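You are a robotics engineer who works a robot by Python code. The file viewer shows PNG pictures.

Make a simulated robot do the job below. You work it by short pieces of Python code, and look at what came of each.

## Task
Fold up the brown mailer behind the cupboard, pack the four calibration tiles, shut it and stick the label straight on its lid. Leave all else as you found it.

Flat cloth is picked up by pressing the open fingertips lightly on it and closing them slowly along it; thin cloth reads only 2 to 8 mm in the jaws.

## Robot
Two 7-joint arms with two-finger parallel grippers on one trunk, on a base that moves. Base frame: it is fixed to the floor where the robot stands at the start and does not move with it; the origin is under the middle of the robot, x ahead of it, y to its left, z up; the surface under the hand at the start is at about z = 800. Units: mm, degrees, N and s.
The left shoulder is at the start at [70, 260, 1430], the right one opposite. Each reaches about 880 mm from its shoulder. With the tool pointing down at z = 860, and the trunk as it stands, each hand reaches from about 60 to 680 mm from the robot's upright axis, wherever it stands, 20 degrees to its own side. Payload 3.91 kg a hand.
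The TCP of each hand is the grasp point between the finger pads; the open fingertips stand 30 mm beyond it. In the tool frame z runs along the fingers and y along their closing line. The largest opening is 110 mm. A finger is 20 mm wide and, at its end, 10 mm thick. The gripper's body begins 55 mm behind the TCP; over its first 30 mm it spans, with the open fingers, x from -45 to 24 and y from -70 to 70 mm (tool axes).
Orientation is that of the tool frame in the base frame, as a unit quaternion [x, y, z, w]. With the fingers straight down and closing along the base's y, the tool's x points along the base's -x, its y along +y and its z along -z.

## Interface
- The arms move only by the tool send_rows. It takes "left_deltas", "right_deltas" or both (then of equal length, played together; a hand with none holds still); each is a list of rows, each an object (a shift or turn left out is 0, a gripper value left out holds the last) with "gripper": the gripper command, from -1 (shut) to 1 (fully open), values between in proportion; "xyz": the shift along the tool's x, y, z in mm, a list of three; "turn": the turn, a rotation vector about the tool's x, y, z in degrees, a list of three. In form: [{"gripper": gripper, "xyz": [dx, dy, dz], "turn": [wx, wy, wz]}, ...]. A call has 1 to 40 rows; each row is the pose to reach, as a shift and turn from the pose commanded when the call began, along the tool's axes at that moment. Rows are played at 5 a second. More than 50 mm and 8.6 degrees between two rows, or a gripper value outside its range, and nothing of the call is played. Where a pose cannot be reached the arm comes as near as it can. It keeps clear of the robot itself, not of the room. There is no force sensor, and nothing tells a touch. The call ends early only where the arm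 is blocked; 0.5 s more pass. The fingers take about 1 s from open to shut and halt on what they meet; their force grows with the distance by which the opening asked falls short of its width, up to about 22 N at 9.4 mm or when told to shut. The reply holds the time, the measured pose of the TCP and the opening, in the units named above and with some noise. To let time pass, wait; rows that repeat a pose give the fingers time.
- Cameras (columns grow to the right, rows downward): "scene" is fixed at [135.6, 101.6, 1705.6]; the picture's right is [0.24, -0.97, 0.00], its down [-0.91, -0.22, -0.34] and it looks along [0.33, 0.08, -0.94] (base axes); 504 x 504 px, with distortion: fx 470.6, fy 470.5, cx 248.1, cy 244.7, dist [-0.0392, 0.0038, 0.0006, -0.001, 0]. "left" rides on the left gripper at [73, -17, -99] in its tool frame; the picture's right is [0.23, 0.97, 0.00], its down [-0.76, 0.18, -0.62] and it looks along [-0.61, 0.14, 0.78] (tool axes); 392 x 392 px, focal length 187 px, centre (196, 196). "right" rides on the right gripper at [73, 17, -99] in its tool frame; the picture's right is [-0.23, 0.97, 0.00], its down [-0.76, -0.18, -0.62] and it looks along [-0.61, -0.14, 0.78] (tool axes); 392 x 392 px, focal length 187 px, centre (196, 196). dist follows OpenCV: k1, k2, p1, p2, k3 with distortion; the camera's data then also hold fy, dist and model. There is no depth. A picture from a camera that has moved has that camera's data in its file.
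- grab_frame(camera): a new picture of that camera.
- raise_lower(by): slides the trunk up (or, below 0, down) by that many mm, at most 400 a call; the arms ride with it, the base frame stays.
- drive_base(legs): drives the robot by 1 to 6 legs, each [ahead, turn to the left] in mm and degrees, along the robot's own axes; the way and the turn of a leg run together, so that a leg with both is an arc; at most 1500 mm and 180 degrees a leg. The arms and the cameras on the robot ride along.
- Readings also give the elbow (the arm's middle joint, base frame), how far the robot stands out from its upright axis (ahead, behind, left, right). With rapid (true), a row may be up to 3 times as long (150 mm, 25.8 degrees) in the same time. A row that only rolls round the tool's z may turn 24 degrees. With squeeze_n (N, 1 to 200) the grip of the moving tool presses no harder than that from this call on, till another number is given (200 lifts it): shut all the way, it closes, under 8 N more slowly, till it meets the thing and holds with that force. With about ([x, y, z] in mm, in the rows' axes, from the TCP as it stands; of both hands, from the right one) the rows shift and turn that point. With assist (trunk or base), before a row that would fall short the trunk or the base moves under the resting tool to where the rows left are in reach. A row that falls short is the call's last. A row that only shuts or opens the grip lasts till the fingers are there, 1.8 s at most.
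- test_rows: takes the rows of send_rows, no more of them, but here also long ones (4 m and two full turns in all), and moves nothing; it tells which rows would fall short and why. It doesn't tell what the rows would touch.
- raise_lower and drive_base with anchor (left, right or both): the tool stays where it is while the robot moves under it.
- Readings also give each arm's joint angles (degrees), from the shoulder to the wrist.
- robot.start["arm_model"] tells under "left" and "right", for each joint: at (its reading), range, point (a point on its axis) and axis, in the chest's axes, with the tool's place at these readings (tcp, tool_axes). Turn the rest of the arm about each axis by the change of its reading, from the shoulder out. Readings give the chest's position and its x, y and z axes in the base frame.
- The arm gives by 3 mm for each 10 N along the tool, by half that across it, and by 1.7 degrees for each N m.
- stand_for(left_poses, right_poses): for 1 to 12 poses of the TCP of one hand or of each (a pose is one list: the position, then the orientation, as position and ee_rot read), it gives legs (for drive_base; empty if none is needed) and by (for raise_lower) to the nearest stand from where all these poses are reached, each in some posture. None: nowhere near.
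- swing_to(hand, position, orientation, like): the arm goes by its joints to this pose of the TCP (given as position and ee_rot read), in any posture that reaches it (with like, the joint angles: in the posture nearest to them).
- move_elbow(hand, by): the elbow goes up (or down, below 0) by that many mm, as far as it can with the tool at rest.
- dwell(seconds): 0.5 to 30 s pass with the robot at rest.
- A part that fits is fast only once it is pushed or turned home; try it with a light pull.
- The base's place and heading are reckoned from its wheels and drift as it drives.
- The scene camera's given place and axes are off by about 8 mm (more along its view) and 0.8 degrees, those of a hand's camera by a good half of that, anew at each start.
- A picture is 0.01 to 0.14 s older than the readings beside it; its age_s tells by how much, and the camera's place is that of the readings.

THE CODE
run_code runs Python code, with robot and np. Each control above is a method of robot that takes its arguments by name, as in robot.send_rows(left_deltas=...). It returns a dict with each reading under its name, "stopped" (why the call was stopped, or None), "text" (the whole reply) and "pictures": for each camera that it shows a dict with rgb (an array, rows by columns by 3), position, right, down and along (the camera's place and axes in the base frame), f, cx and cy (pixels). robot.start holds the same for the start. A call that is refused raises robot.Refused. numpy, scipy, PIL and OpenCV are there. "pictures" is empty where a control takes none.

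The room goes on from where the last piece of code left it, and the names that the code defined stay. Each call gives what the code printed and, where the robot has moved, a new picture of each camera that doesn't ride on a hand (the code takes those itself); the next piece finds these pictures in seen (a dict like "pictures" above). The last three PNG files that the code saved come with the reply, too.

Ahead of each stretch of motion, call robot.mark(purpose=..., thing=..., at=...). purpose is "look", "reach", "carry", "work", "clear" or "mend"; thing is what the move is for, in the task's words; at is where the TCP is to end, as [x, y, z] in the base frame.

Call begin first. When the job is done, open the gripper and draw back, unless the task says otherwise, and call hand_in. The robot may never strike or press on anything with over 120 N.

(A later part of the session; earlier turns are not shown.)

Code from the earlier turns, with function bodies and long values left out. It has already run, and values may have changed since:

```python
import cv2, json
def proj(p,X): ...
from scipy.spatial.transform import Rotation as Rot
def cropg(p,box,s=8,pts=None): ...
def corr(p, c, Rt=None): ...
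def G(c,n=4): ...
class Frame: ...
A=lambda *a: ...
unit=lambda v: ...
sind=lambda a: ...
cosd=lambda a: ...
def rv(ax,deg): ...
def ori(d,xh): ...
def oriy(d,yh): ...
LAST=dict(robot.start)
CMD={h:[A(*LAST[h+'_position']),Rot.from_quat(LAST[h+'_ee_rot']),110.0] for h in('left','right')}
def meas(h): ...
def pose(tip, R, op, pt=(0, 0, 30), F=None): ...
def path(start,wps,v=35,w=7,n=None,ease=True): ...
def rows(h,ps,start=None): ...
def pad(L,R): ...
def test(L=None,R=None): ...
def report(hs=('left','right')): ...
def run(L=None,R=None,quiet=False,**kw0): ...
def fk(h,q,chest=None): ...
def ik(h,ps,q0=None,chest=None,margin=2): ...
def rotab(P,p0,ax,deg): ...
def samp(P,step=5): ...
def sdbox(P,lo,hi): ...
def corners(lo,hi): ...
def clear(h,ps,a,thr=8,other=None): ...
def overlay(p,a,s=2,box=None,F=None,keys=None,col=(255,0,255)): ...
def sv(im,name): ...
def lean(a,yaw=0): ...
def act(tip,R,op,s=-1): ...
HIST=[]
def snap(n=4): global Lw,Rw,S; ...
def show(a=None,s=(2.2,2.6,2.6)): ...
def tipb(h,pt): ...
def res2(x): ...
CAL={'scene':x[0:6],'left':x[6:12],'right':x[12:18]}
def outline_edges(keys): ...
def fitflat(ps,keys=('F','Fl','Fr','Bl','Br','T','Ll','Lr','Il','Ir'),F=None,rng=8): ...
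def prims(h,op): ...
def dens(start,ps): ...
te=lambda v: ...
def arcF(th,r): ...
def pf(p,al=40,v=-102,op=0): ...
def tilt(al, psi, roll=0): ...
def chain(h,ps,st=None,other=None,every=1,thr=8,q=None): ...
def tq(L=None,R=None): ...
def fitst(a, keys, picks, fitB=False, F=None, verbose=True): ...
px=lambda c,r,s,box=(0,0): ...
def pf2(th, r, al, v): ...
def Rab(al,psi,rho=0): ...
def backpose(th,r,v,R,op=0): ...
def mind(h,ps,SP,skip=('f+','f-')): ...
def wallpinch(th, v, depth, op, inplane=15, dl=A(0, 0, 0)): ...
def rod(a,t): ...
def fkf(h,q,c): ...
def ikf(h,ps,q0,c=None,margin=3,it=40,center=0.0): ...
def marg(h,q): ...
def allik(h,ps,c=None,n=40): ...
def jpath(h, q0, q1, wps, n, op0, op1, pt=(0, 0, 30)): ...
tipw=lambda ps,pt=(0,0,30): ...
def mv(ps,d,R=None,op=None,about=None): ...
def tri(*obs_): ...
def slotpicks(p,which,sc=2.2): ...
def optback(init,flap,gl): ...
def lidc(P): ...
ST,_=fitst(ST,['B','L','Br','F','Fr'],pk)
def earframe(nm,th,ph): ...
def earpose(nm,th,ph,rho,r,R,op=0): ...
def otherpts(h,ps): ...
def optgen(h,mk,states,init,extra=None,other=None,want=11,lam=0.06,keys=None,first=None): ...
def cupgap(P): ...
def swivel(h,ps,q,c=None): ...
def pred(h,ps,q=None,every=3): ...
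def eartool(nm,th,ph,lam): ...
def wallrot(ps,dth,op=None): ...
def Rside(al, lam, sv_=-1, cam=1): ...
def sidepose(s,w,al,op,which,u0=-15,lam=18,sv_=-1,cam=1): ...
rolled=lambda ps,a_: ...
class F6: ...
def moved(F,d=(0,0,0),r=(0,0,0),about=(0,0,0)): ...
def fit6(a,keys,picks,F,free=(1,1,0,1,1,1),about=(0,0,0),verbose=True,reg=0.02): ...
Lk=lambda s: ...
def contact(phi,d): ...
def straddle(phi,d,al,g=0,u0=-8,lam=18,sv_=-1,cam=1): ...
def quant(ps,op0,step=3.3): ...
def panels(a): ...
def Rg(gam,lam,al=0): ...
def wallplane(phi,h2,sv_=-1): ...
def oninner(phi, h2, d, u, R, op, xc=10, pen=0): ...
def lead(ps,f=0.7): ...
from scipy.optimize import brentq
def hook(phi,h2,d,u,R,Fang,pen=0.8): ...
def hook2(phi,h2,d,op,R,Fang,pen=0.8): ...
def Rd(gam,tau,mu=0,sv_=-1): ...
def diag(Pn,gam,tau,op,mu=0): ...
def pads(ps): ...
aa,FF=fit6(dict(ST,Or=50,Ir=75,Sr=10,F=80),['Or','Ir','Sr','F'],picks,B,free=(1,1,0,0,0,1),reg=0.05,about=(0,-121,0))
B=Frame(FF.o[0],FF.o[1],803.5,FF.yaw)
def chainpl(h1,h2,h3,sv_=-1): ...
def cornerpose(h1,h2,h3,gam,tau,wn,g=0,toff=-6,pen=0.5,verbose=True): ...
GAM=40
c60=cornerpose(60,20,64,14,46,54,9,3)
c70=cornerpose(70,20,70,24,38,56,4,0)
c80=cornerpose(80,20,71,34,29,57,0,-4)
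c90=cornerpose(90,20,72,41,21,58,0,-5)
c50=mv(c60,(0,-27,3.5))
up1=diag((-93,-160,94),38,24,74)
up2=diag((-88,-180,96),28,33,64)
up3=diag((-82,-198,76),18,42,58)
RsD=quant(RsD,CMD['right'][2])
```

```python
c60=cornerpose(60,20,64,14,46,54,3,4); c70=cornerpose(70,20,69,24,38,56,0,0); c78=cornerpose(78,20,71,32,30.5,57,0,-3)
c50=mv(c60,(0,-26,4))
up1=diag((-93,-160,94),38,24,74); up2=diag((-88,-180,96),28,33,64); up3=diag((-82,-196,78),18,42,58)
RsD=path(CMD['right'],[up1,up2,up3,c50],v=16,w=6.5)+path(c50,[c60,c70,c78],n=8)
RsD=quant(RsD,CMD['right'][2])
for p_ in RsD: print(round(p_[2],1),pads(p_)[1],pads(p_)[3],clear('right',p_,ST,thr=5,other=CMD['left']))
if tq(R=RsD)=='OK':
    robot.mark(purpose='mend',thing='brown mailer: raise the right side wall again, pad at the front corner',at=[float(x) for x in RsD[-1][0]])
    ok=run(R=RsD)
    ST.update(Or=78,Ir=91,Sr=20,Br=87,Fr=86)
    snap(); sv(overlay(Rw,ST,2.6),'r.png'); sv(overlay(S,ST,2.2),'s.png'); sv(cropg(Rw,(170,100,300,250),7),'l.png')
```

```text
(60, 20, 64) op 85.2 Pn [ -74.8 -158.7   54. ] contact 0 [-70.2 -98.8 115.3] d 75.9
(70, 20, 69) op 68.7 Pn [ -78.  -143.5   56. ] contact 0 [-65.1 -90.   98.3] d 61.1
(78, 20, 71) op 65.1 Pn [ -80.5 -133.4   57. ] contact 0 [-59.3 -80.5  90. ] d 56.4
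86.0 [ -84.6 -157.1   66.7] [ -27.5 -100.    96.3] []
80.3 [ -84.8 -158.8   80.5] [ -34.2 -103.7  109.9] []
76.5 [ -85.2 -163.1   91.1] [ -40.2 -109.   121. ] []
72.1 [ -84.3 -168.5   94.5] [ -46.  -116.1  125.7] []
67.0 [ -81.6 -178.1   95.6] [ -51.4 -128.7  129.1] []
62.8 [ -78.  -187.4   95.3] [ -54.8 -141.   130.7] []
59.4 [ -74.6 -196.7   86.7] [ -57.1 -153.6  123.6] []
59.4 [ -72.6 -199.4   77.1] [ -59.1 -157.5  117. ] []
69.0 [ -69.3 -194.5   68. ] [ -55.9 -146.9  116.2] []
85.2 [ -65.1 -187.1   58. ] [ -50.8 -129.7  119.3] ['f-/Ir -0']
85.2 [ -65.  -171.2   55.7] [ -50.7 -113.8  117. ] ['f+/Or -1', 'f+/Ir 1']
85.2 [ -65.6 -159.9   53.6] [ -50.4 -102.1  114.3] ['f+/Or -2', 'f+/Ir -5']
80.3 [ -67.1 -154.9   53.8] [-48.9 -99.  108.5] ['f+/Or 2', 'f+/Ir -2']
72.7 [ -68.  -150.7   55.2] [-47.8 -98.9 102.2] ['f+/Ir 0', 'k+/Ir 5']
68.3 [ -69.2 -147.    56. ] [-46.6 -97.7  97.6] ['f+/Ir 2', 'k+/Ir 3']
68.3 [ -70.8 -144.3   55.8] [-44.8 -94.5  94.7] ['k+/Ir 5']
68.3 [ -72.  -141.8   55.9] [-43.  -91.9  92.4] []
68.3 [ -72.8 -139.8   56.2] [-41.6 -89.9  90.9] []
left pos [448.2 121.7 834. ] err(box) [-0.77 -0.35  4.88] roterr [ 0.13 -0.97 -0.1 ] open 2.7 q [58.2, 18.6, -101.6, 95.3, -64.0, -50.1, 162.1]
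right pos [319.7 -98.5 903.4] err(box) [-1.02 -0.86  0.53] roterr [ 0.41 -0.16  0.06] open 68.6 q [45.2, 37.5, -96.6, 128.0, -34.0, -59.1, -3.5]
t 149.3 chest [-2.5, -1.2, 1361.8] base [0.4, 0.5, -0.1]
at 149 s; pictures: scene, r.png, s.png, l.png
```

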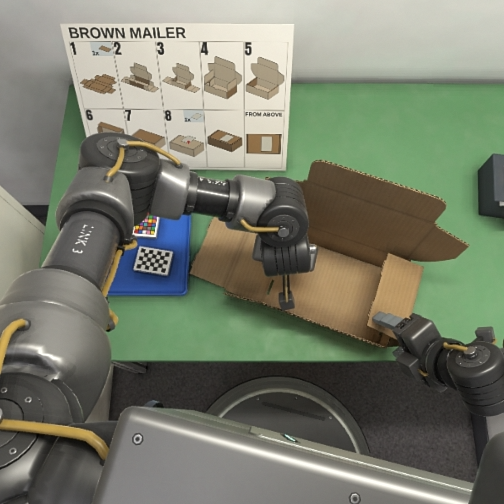

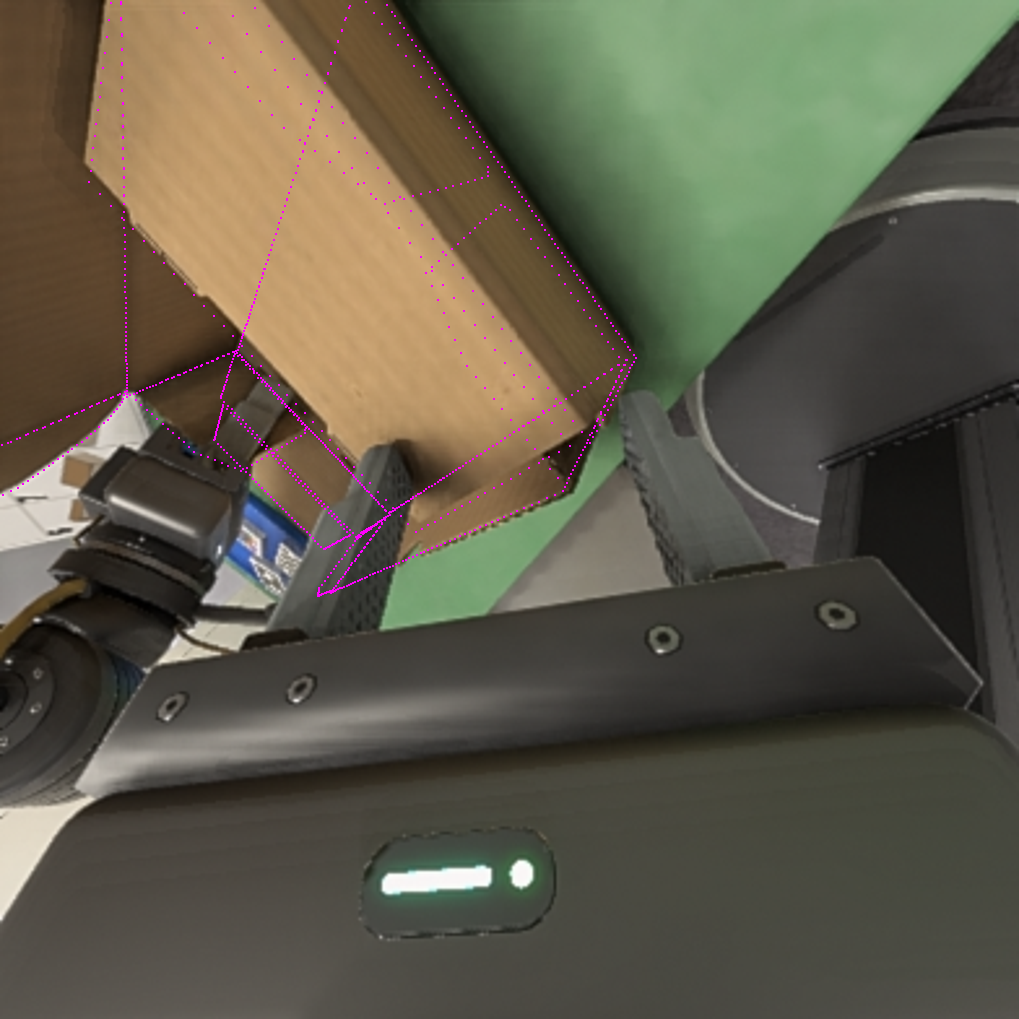

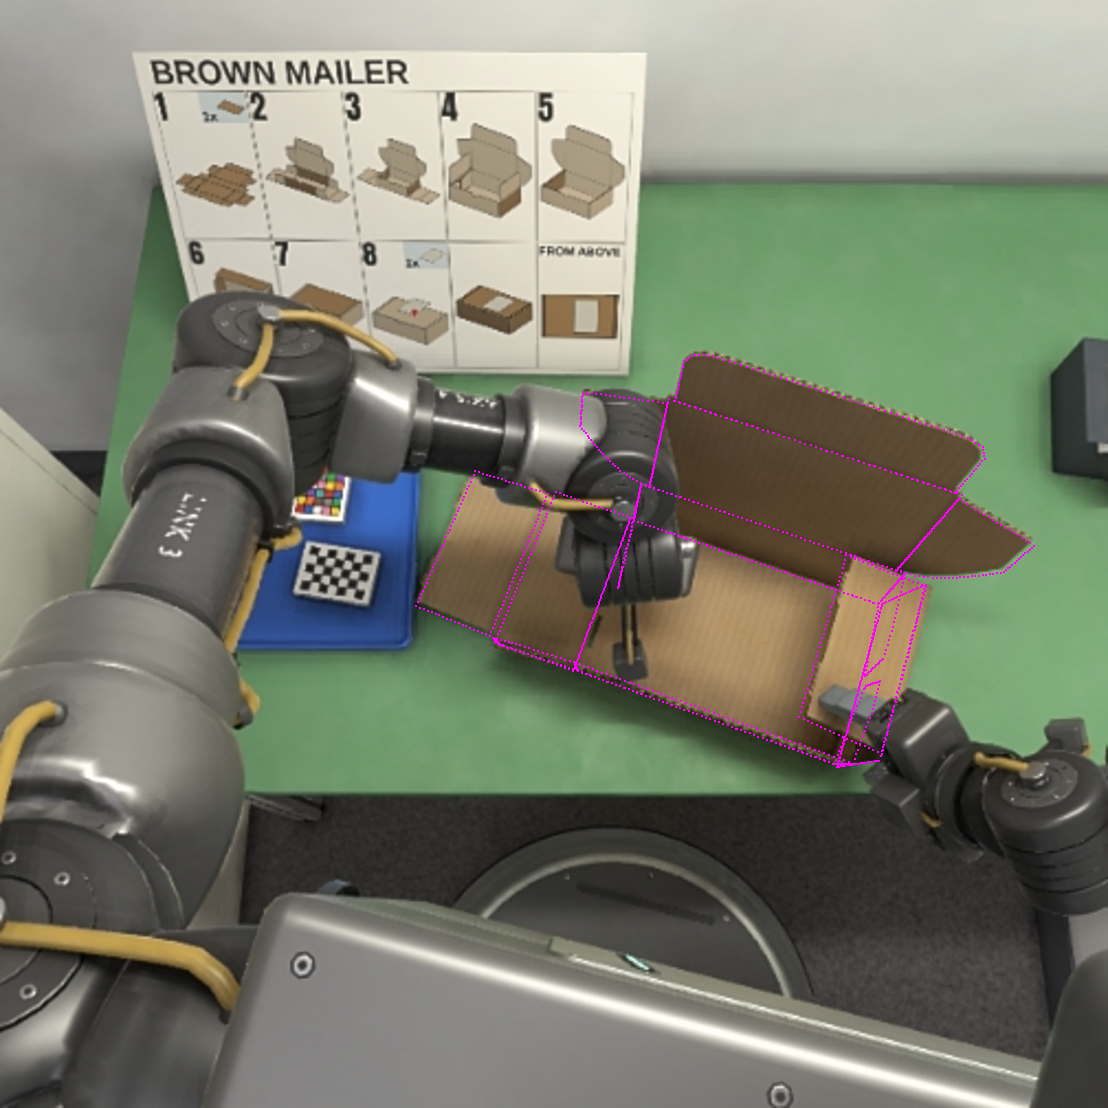

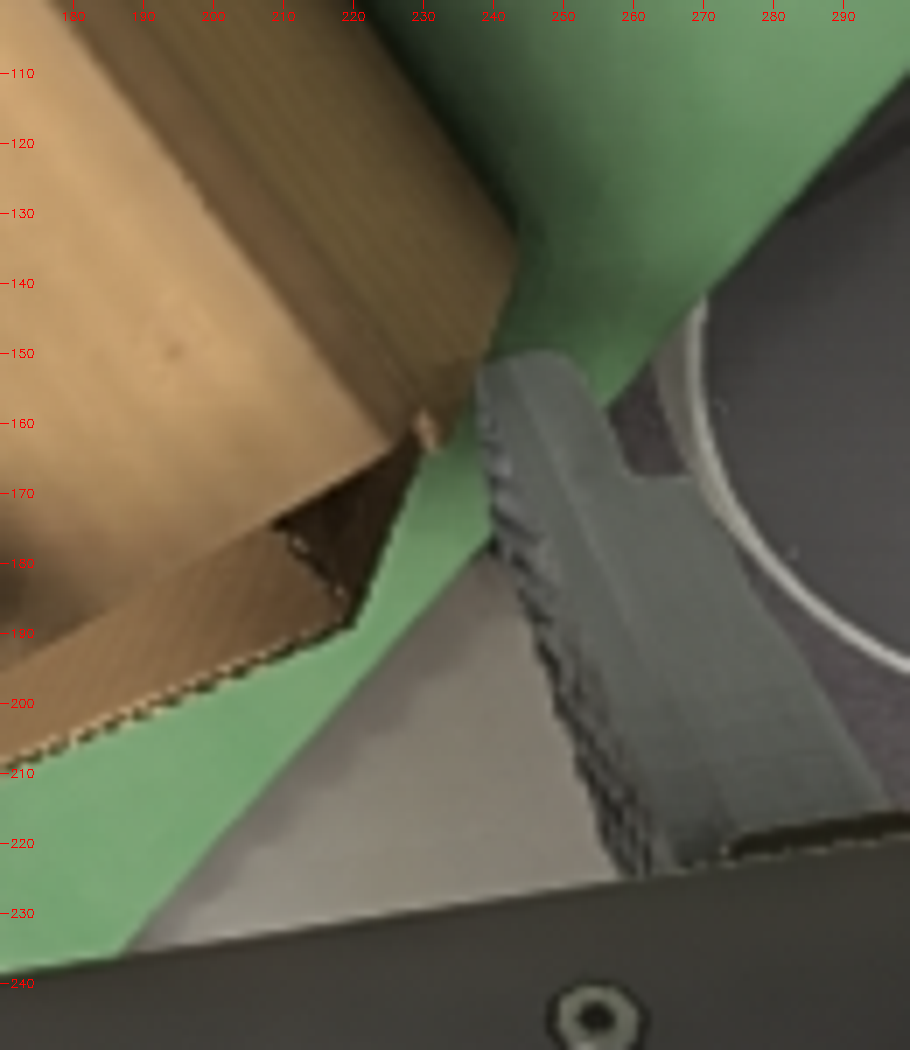

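```python
def Opt(h1,r,u=-78,off=1.5): return A(u,-121,-1.5)+r*A(0,-cosd(h1),sind(h1))+off*A(0,-sind(h1),-cosd(h1))
picks=[(Rw,(219.5,188.3),'F',1),(Rw,(172,208.5),'F',(1,2)),(Rw,(225,162.8),'Ir',0),(Rw,(231.5,162.5),'Or',3),(Rw,(243.6,134),None,A(-78,-123,-1.5)),(Rw,px(85,160,2.6),'Ir',2),(Rw,px(104,0,2.6),'Ir',(1,2)),(Rw,(172,195),'Ir',(0,3)),(Rw,px(130,392,2.6),'B',2),(Rw,px(238,351,2.6),None,A(75,116,0)),(Rw,px(395,0,2.6),'Or',(0,1)),
 (S,px(848,555,2.2),'Ir',2),(S,px(930,587,2.2),'Ir',1),(S,px(808,720,2.2),'Ir',3)]
aa,FF=fit6(dict(ST,Or=75,Ir=95),['Or','Ir','Sr','F'],picks,B,free=(1,1,0,0,0,1),reg=0.1,about=(0,-121,0))
p_,R_=meas('right'); o=LAST['right_opening']/2
tips=np.array([p_+R_.apply((x,y,30)) for y in(o,-o) for x in(-10,10)]); print(FF.b(tips).round(1))
print('edge at 57',Opt(aa['Or'],60.5).round(1))
im=overlay(Rw,aa,7,(170,100,300,250),F=FF)
for q in proj(Rw,tips[:2]): cv2.circle(im,(int((q[0]-170+0.5)*7),int((q[1]-100+0.5)*7)),4,(255,255,0),-1)
sv(im,'r.png')
```

```text
{'Or': 74.1, 'Ir': 94.7, 'Sr': 30.5, 'F': 78.9} d [ 2.08 -1.71  0.    0.    0.    0.35] res [-0.3 -0.1 -0.3 -0.9  0.7  0.5  0.1  2.3 -0.4  0.3  0.1 -0.1  0.6 -1.8  1.8  0.  -1.1 -1.6  1.7  0.3  0.7 -0.3 -0.4 -1.1]
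[[ -92.8 -127.6   56.6]
 [ -75.9 -138.3   56.5]
 [ -61.4  -77.9   91.8]
 [ -44.5  -88.6   91.8]]
edge at 57 [ -78.  -139.    56.3]
at 149 s; pictures: r.png
```

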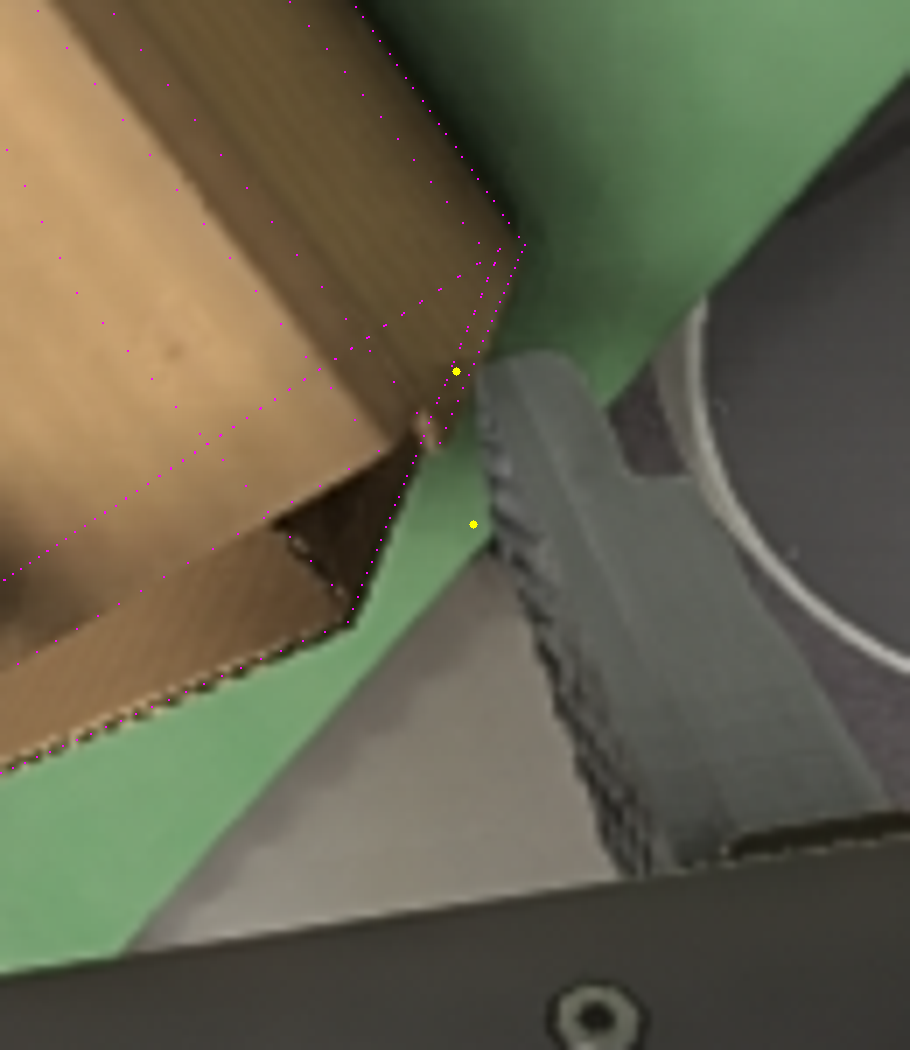

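```python
B=Frame(FF.o[0],FF.o[1],803.5,FF.yaw); ST.update(Or=74,Ir=95,Sr=28,F=79)
wp=[cornerpose(79,25,69,32,31,54,-1.5,-5),cornerpose(85,25,68,34,29,52,-2,-4.5),cornerpose(90,25,67,40,25,53,-2.5,-3.5)]
RsE=quant(path(CMD['right'],wp,n=6),CMD['right'][2],3.0)
print([round(p_[2],1) for p_ in RsE])
# keep the near pad on its planned track whatever the quantised opening is
raw=path(CMD['right'],wp,n=6); RsE=[[a_[0]+a_[1].apply((0,(a_[2]-b_[2])/2,0)),a_[1],b_[2]] for a_,b_ in zip(raw,RsE)]
for p_ in RsE: print(pads(p_))
print(tq(R=RsE))
```

```text
(79, 25, 69) op 62.5 Pn [ -81.4 -129.4   54. ] contact 0 [-61.5 -78.6  86.2] d 55.6
(85, 25, 68) op 62.2 Pn [ -80.6 -123.    52. ] contact 0 [-58.5 -72.3  82.2] d 53.1
(90, 25, 67) op 61.8 Pn [ -79.1 -118.3   53. ] contact 2 [-35.4 -81.9  79.1] d 36.4
[62.5, 62.5, 62.5, 62.5, 62.5, 62.5]
[array([ -89.9, -124. ,   53.8]), array([ -73. , -134.6,   53.8]), array([-61.4, -78.6,  86. ]), array([-44.5, -89.2,  86. ])]
[array([ -89.2, -118.9,   52.1]), array([ -72.5, -129.9,   52.1]), array([-59.2, -73.5,  82.9]), array([-42.5, -84.6,  82.9])]
[array([ -88.3, -115.6,   52.2]), array([ -72. , -127.1,   52.2]), array([-56.5, -70.6,  81.7]), array([-40.2, -82.2,  81.7])]
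[array([ -87.6, -113.4,   52.5]), array([ -71.7, -125.5,   52.5]), array([-53.9, -69. ,  80.8]), array([-38. , -81.1,  80.8])]
[array([ -87.1, -112.2,   52.8]), array([ -71.5, -124.7,   52.8]), array([-51.8, -68.4,  80. ]), array([-36.2, -80.9,  80. ])]
[array([ -86.7, -111.9,   53. ]), array([ -71.4, -124.8,   53. ]), array([-50.3, -68.5,  79.4]), array([-35. , -81.4,  79.4])]
OK
at 149 s; pictures: scene
```

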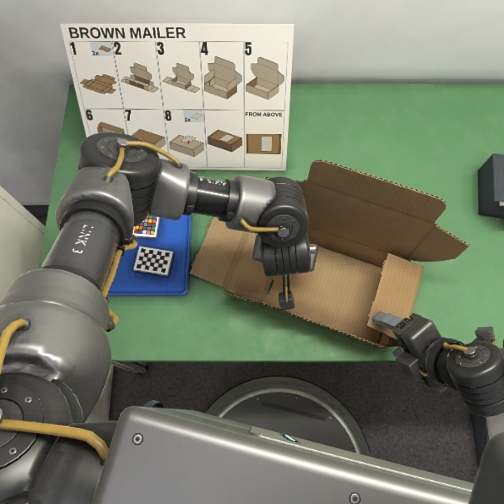

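```python
robot.mark(purpose='work',thing='brown mailer: right side wall and front wall upright at their corner',at=[float(x) for x in RsE[-1][0]])
ok=run(R=RsE)
ST.update(Or=90,Ir=92,Sr=25,F=86,Br=90,Fr=90)
snap(); sv(overlay(Rw,ST,2.6),'r.png'); sv(overlay(S,ST,2.2),'s.png'); sv(cropg(Rw,(170,100,300,250),7),'l.png')
```

```text
left pos [448.4 121.5 834. ] err(box) [-0.55 -0.53  4.88] roterr [ 0.2  -0.85  0.04] open 2.7 q [58.3, 18.5, -101.5, 95.2, -64.2, -50.0, 162.3]
right pos [327.  -85.2 895.9] err(box) [-1.99 -0.83 -0.99] roterr [0.12 0.13 0.2 ] open 63.7 q [53.3, 26.2, -100.2, 124.8, -60.3, -60.1, 34.9]
t 150.8 chest [-2.7, -1.3, 1361.5] base [0.4, 0.5, -0.1]
at 151 s; pictures: scene, r.png, s.png, l.png
```

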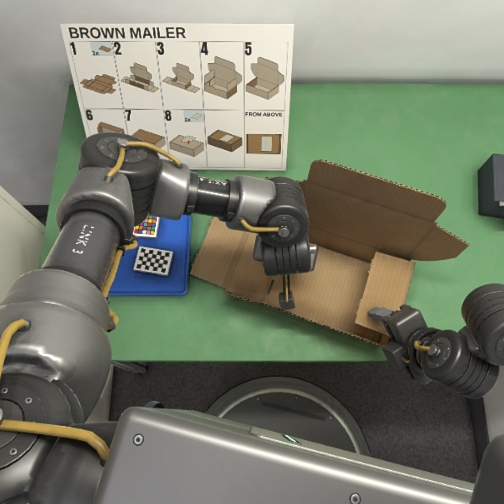

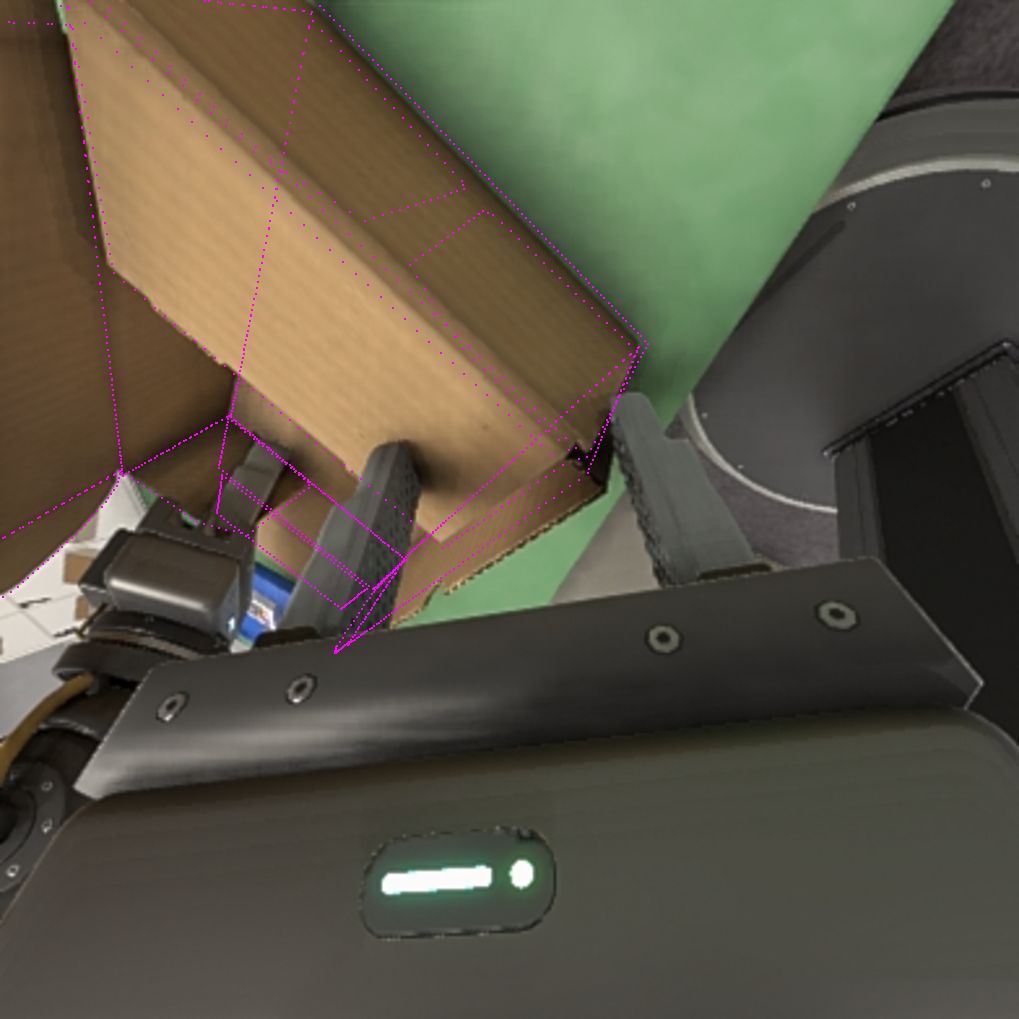

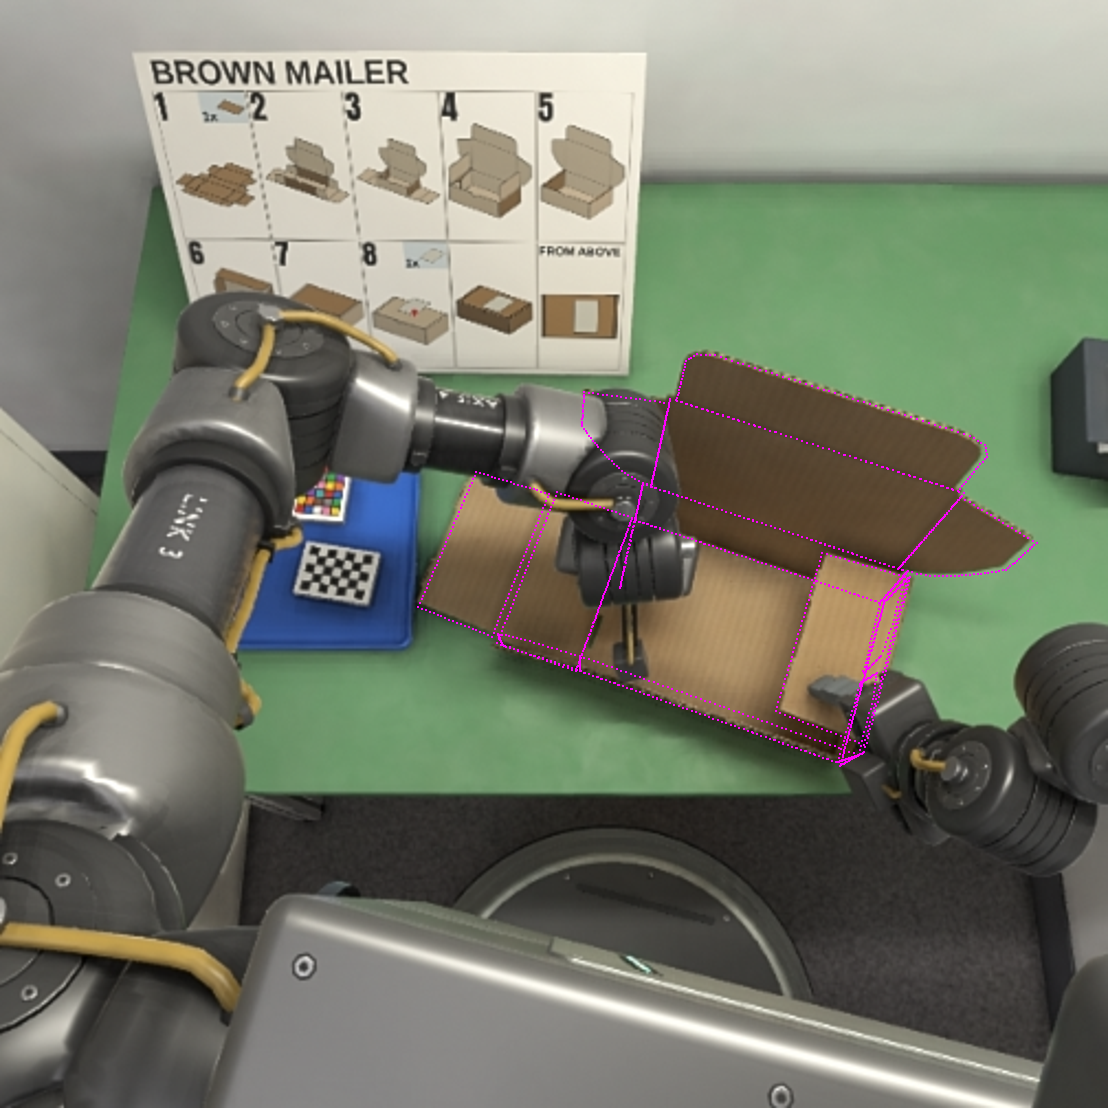

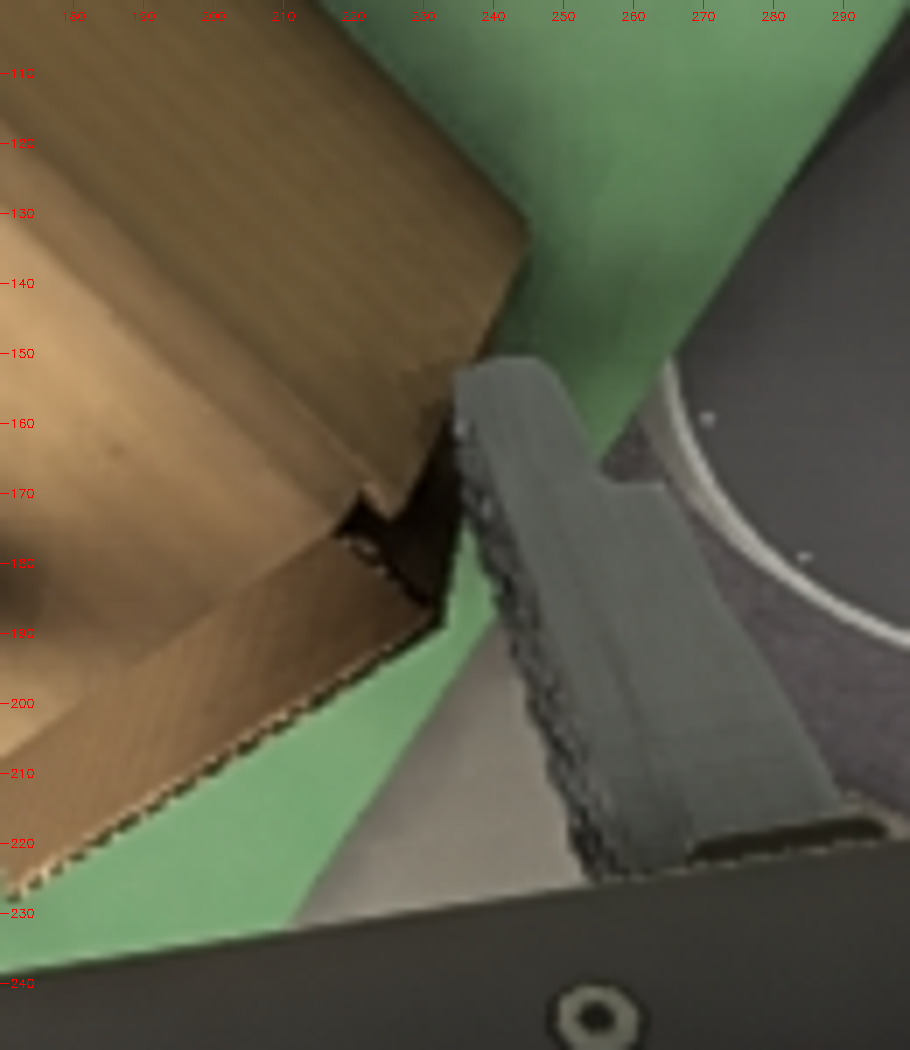

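```python
picks=[(Rw,(231.7,187.8),'F',1),(Rw,(172,227),'F',(1,2)),(Rw,(217.5,175.5),'Ir',0),(Rw,(225,172.5),'Or',3),(Rw,(245,133),None,A(-78,-122.5,-1.5)),(Rw,px(107,263,2.6),'Ir',2),(Rw,px(68,25,2.6),'Ir',1),(Rw,(172,206.5),'Ir',(0,3)),(Rw,px(122,472,2.6),'B',2),(Rw,px(231,417,2.6),None,A(75,116,0)),(Rw,px(318,8,2.6),'Or',(0,1)),(Rw,(219,175.5),'Fr',(1,2)),
 (S,px(824,553,2.2),'Ir',2),(S,px(905,573,2.2),'Ir',1),(S,px(779,711,2.2),'Ir',3)]
aa,FF=fit6(ST,['Or','Ir','Sr','F','Fr'],picks,B,free=(1,1,0,0,0,1),reg=0.1,about=(0,-121,0))
p_,R_=meas('right'); o=LAST['right_opening']/2
tips=np.array([p_+R_.apply((x,y,30)) for y in(o,-o) for x in(-10,10)]); print(FF.b(tips).round(1))
print('edge',Opt(aa['Or'],54).round(1),'front',(A(-76.5,-119,-1.5)+54*A(-cosd(aa['F']),0,sind(aa['F']))+A(-1.5,0,0)).round(1))
im=overlay(Rw,aa,7,(170,100,300,250),F=FF)
for q in proj(Rw,tips[:2]): cv2.circle(im,(int((q[0]-170+0.5)*7),int((q[1]-100+0.5)*7)),4,(255,255,0),-1)
sv(im,'r.png')
# unloaded check of the pad's drawn place
for raw_,L_ in HIST[-3:-2]:
    P_=corr(raw_['right'],CAL['right']); pp,RR=A(*L_['right_position']),Rot.from_quat(L_['right_ee_rot']); oo=L_['right_opening']/2
    print(oo*2,proj(P_,np.array([pp+RR.apply((x,oo,30)) for x in(-10,10)])))
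```

```text
{'Or': 87.7, 'Ir': 94.8, 'Sr': 30.1, 'F': 79.1, 'Fr': 86.8} d [1.4  2.16 0.   0.   0.   0.04] res [-0.3  0.5  0.  -1.8  0.5 -0.5  0.5  1.9 -1.8  0.7  0.9  1.1 -3.2 -0.1 -0.6  2.1 -0.7 -0.6 -1.1 -0.  -0.6 -0.6  1.3  1.2 -1.1 -0.5]
[[ -90.5 -115.2   51.8]
 [ -75.2 -128.    51.7]
 [ -53.5  -71.    78.7]
 [ -38.1  -83.8   78.6]]
edge [ -78.  -124.6   52.4] front [ -88.2 -119.    51.5]
86.3 [[247.86 170.46]
 [246.41 148.11]]
at 151 s; pictures: r.png
```

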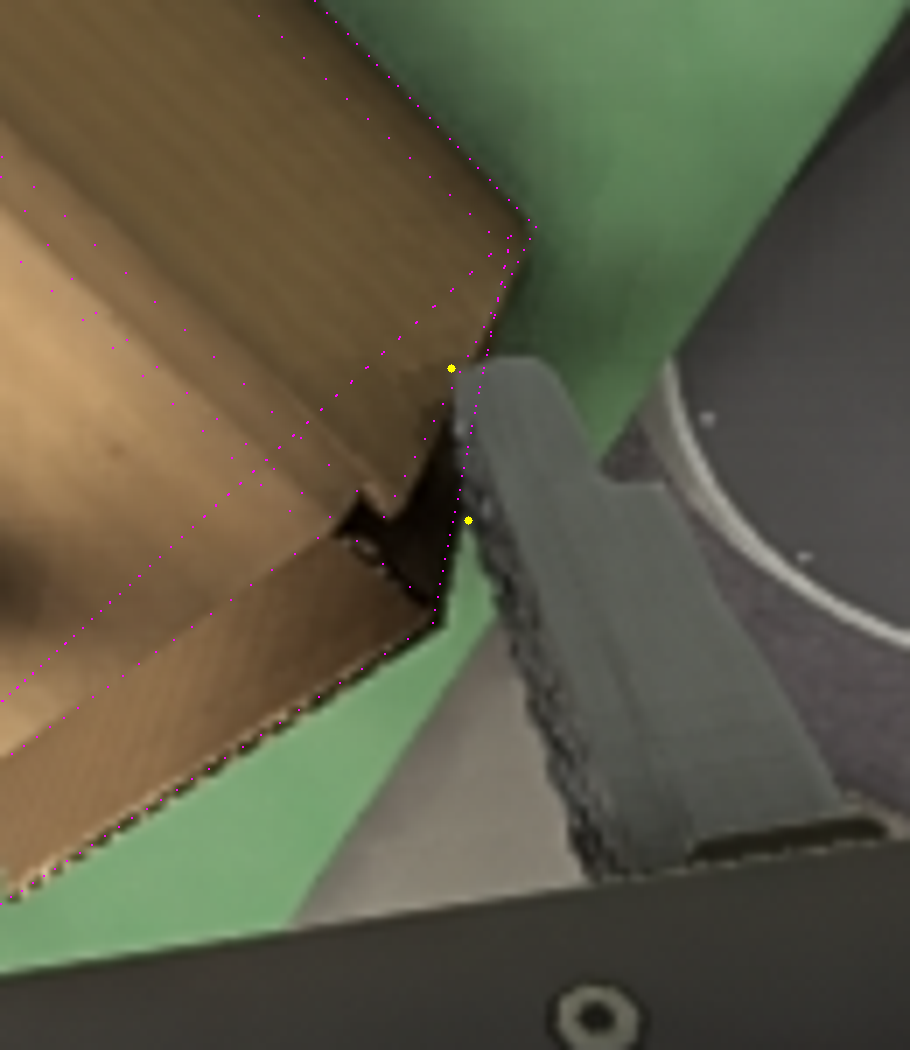

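```python
B=Frame(FF.o[0],FF.o[1],803.5,FF.yaw)
def qpad(raw,op0,step=3.0):
    Q=quant(raw,op0,step); return [[a_[0]+a_[1].apply((0,(a_[2]-b_[2])/2,0)),a_[1],b_[2]] for a_,b_ in zip(raw,Q)]
wp=[cornerpose(89,30,63,48,22.5,52,-2.8,-4.6),cornerpose(90,30,63,57,19,52,-3,-4.3)]
RsF=qpad(path(CMD['right'],wp,n=4,ease=False),CMD['right'][2])
for p_ in RsF: print(round(p_[2],1),pads(p_))
print(tq(R=RsF))
if tq(R=RsF)=='OK':
    robot.mark(purpose='work',thing='brown mailer: front wall upright at the right corner',at=[float(x) for x in RsF[-1][0]])
    ok=run(R=lead(RsF,0.3))
    ST.update(Or=90,Ir=93,Sr=30,F=85)
    snap(); sv(overlay(Rw,ST,2.6),'r.png'); sv(overlay(S,ST,2.2),'s.png'); sv(cropg(Rw,(170,100,300,250),7),'l.png')
```

```text
(89, 30, 63) op 70.2 Pn [ -79.  -118.1   52. ] contact 2 [-24.1 -82.1  78.9] d 37.0
(90, 30, 63) op 81.0 Pn [ -77.8 -117.3   52. ] contact 2 [ -8.2 -84.   78.4] d 33.8
66.5 [array([ -86.8, -111.9,   52.4]), array([ -72.5, -125.9,   52.4]), array([-44.3, -68.4,  79.1]), array([-29.9, -82.3,  79.1])]
70.9 [array([ -85.5, -110.6,   52. ]), array([ -72.3, -125.6,   52. ]), array([-36.3, -67.2,  78.8]), array([-23.1, -82.2,  78.8])]
75.7 [array([ -84.4, -109.6,   51.9]), array([ -72.3, -125.6,   51.8]), array([-27.9, -66.8,  78.5]), array([-15.8, -82.7,  78.5])]
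81.0 [array([ -83.3, -108.9,   52. ]), array([ -72.4, -125.6,   52. ]), array([-19.1, -67.2,  78.4]), array([ -8.2, -84. ,  78.4])]
OK
left pos [449.2 122.1 833.3] err(box) [0.18 0.16 4.18] roterr [ 0.13 -0.74  0.38] open 2.7 q [58.4, 18.5, -101.3, 95.4, -64.8, -50.0, 163.0]
right pos [345.6 -79.2 898.2] err(box) [-0.62  0.38  1.15] roterr [ 0.07  0.03 -0.15] open 84.0 q [66.4, 12.3, -112.5, 120.4, -73.8, -52.4, 79.5]
t 152.3 chest [-1.2, -1.0, 1359.0] base [0.4, 0.5, -0.1]
at 152 s; pictures: scene, r.png, s.png, l.png
```

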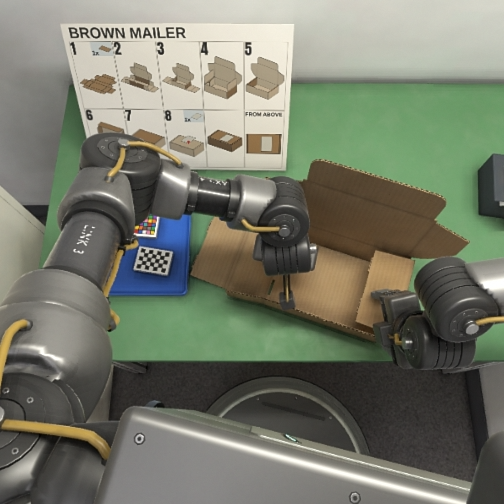

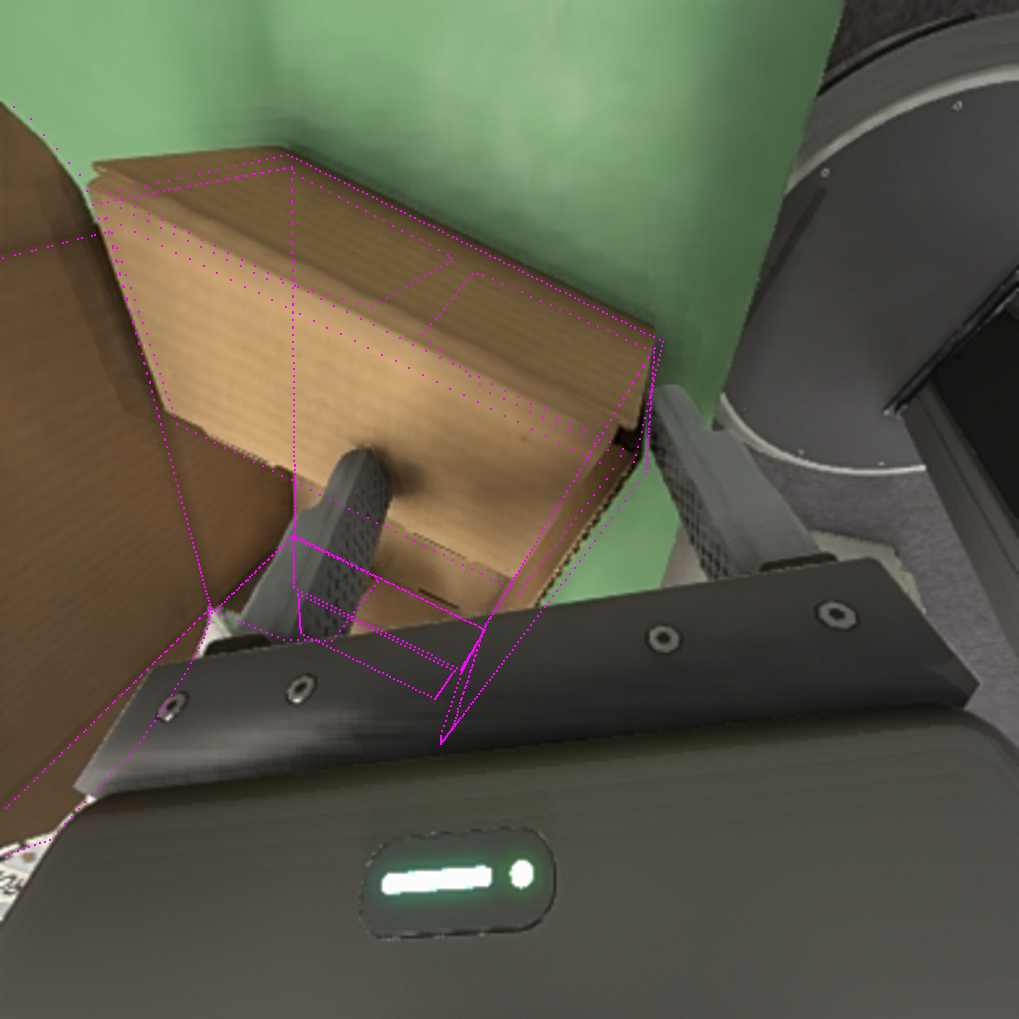

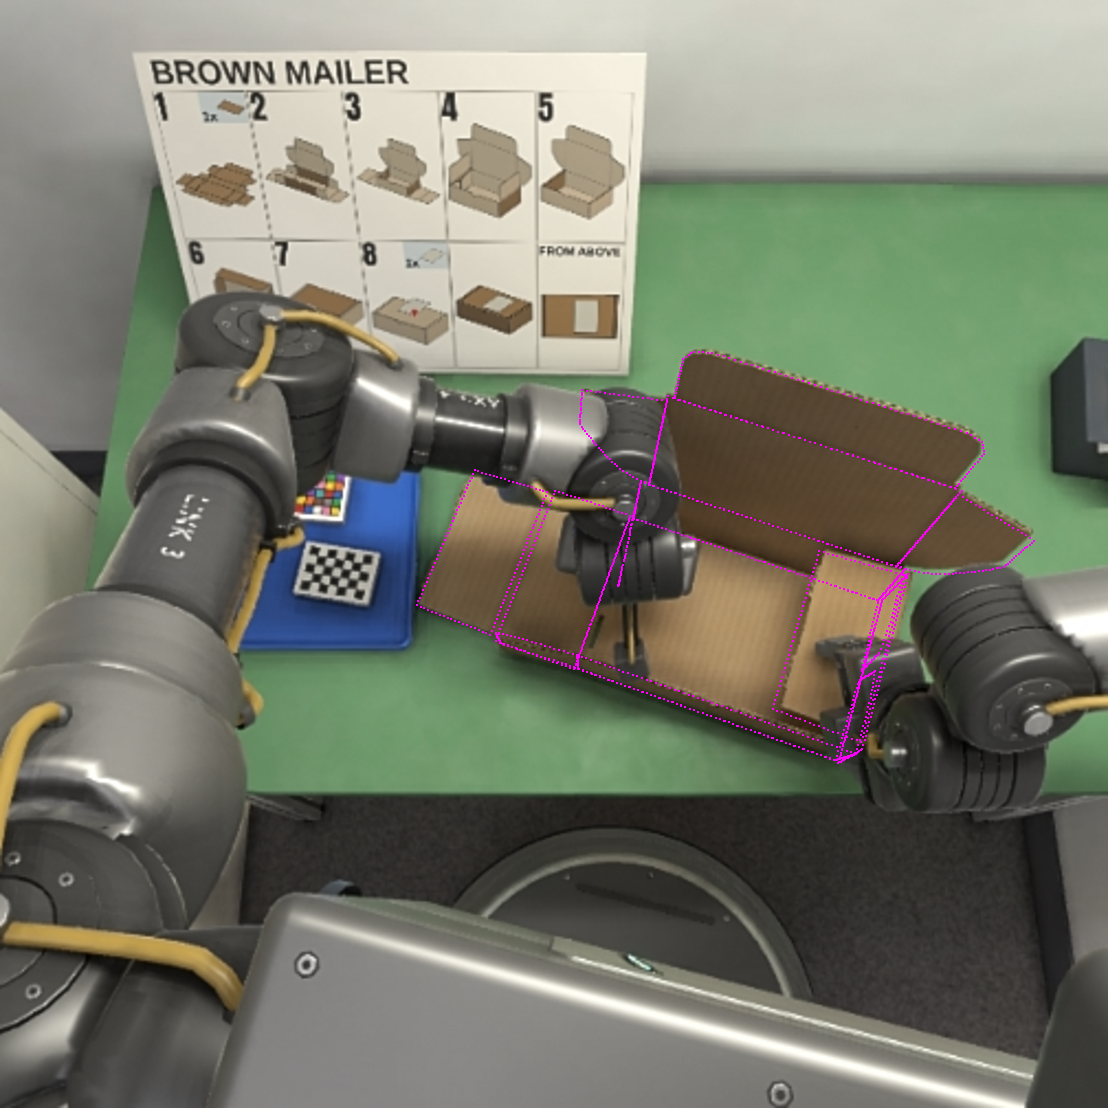

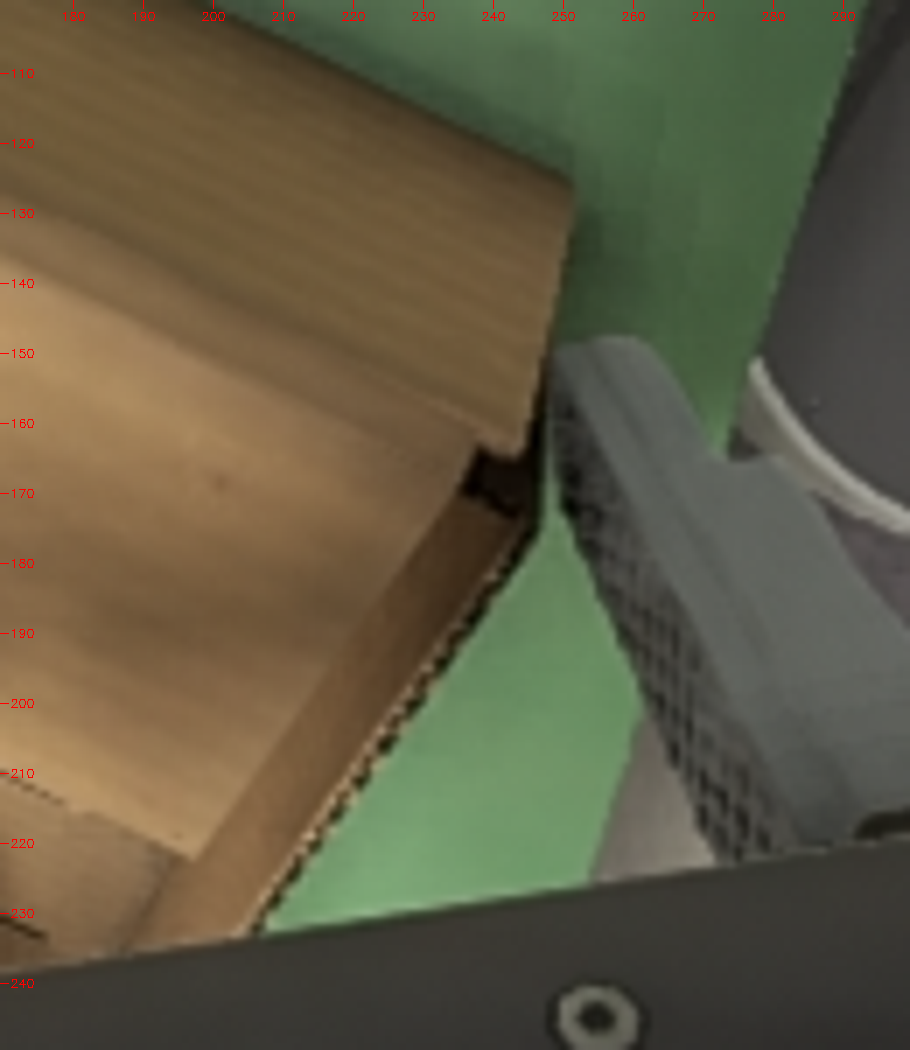

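```python
picks=[(Rw,(245.5,174.3),'F',1),(Rw,(205.5,233),'F',(1,2)),(Rw,(235,169),'Ir',0),(Rw,(244,164.5),'Or',3),(Rw,(251.5,125.5),None,A(-78,-122.5,-1.5)),(Rw,px(166,410,2.6),'Ir',2),(Rw,px(88,186,2.6),'Ir',1),(Rw,px(94,165,2.6),'Or',2),(Rw,(197.5,222.3),'Ir',3),(Rw,px(211,608,2.6),'B',2),(Rw,px(280,146,2.6),None,A(78,-122.5,-1.5)),(Rw,px(294,500,2.6),'B',(0,3)),
 (S,px(824,552,2.2),'Ir',2),(S,px(912,570,2.2),'Ir',1),(S,px(780,709,2.2),'Ir',3),(S,px(700,696,2.2),'F',(1,2))]
aa,FF=fit6(ST,['Or','Ir','Sr','F'],picks,B,free=(1,1,0,0,0,1),reg=0.1,about=(0,-121,0))
p_,R_=meas('right'); o=LAST['right_opening']/2
tips=np.array([p_+R_.apply((x,y,30)) for y in(o,-o) for x in(-10,10)]); print(FF.b(tips).round(1))
E1=Opt(aa['Or'],54); E2=A(-78,-119,-1.5)+54*A(-cosd(aa['F']),0,sind(aa['F']))
print('in tool',R_.inv().apply(FF.w(np.array([E1,E2]))-p_).round(1),o)
im=overlay(Rw,aa,7,(170,100,300,250),F=FF)
for q in proj(Rw,tips[:2]): cv2.circle(im,(int((q[0]-170+0.5)*7),int((q[1]-100+0.5)*7)),4,(255,255,0),-1)
sv(im,'r.png'); sv(overlay(S,aa,5,(215,225,445,365),F=FF),'s.png')
```

```text
{'Or': 86.6, 'Ir': 95.9, 'Sr': 40.4, 'F': 84.9} d [ 4.06 -2.03  0.    0.    0.    0.68] res [-0.2  1.1  0.2 -0.2  0.4 -0.  -0.5  1.3 -0.5  0.1 -0.1 -0.1  0.7 -0.8 -0.1  0.8  0.  -0.4  1.9 -0.4 -1.1  1.1  0.6 -1.2 -0.2  1.   0.5 -0.6  0.2]
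[[ -89.  -106.1   52.7]
 [ -78.4 -123.    52.6]
 [ -21.8  -63.8   80. ]
 [ -11.1  -80.7   80. ]]
in tool [[12.5 43.2 29.9]
 [ 4.3 43.7 29.8]] 42.0
at 152 s; pictures: r.png, s.png
```

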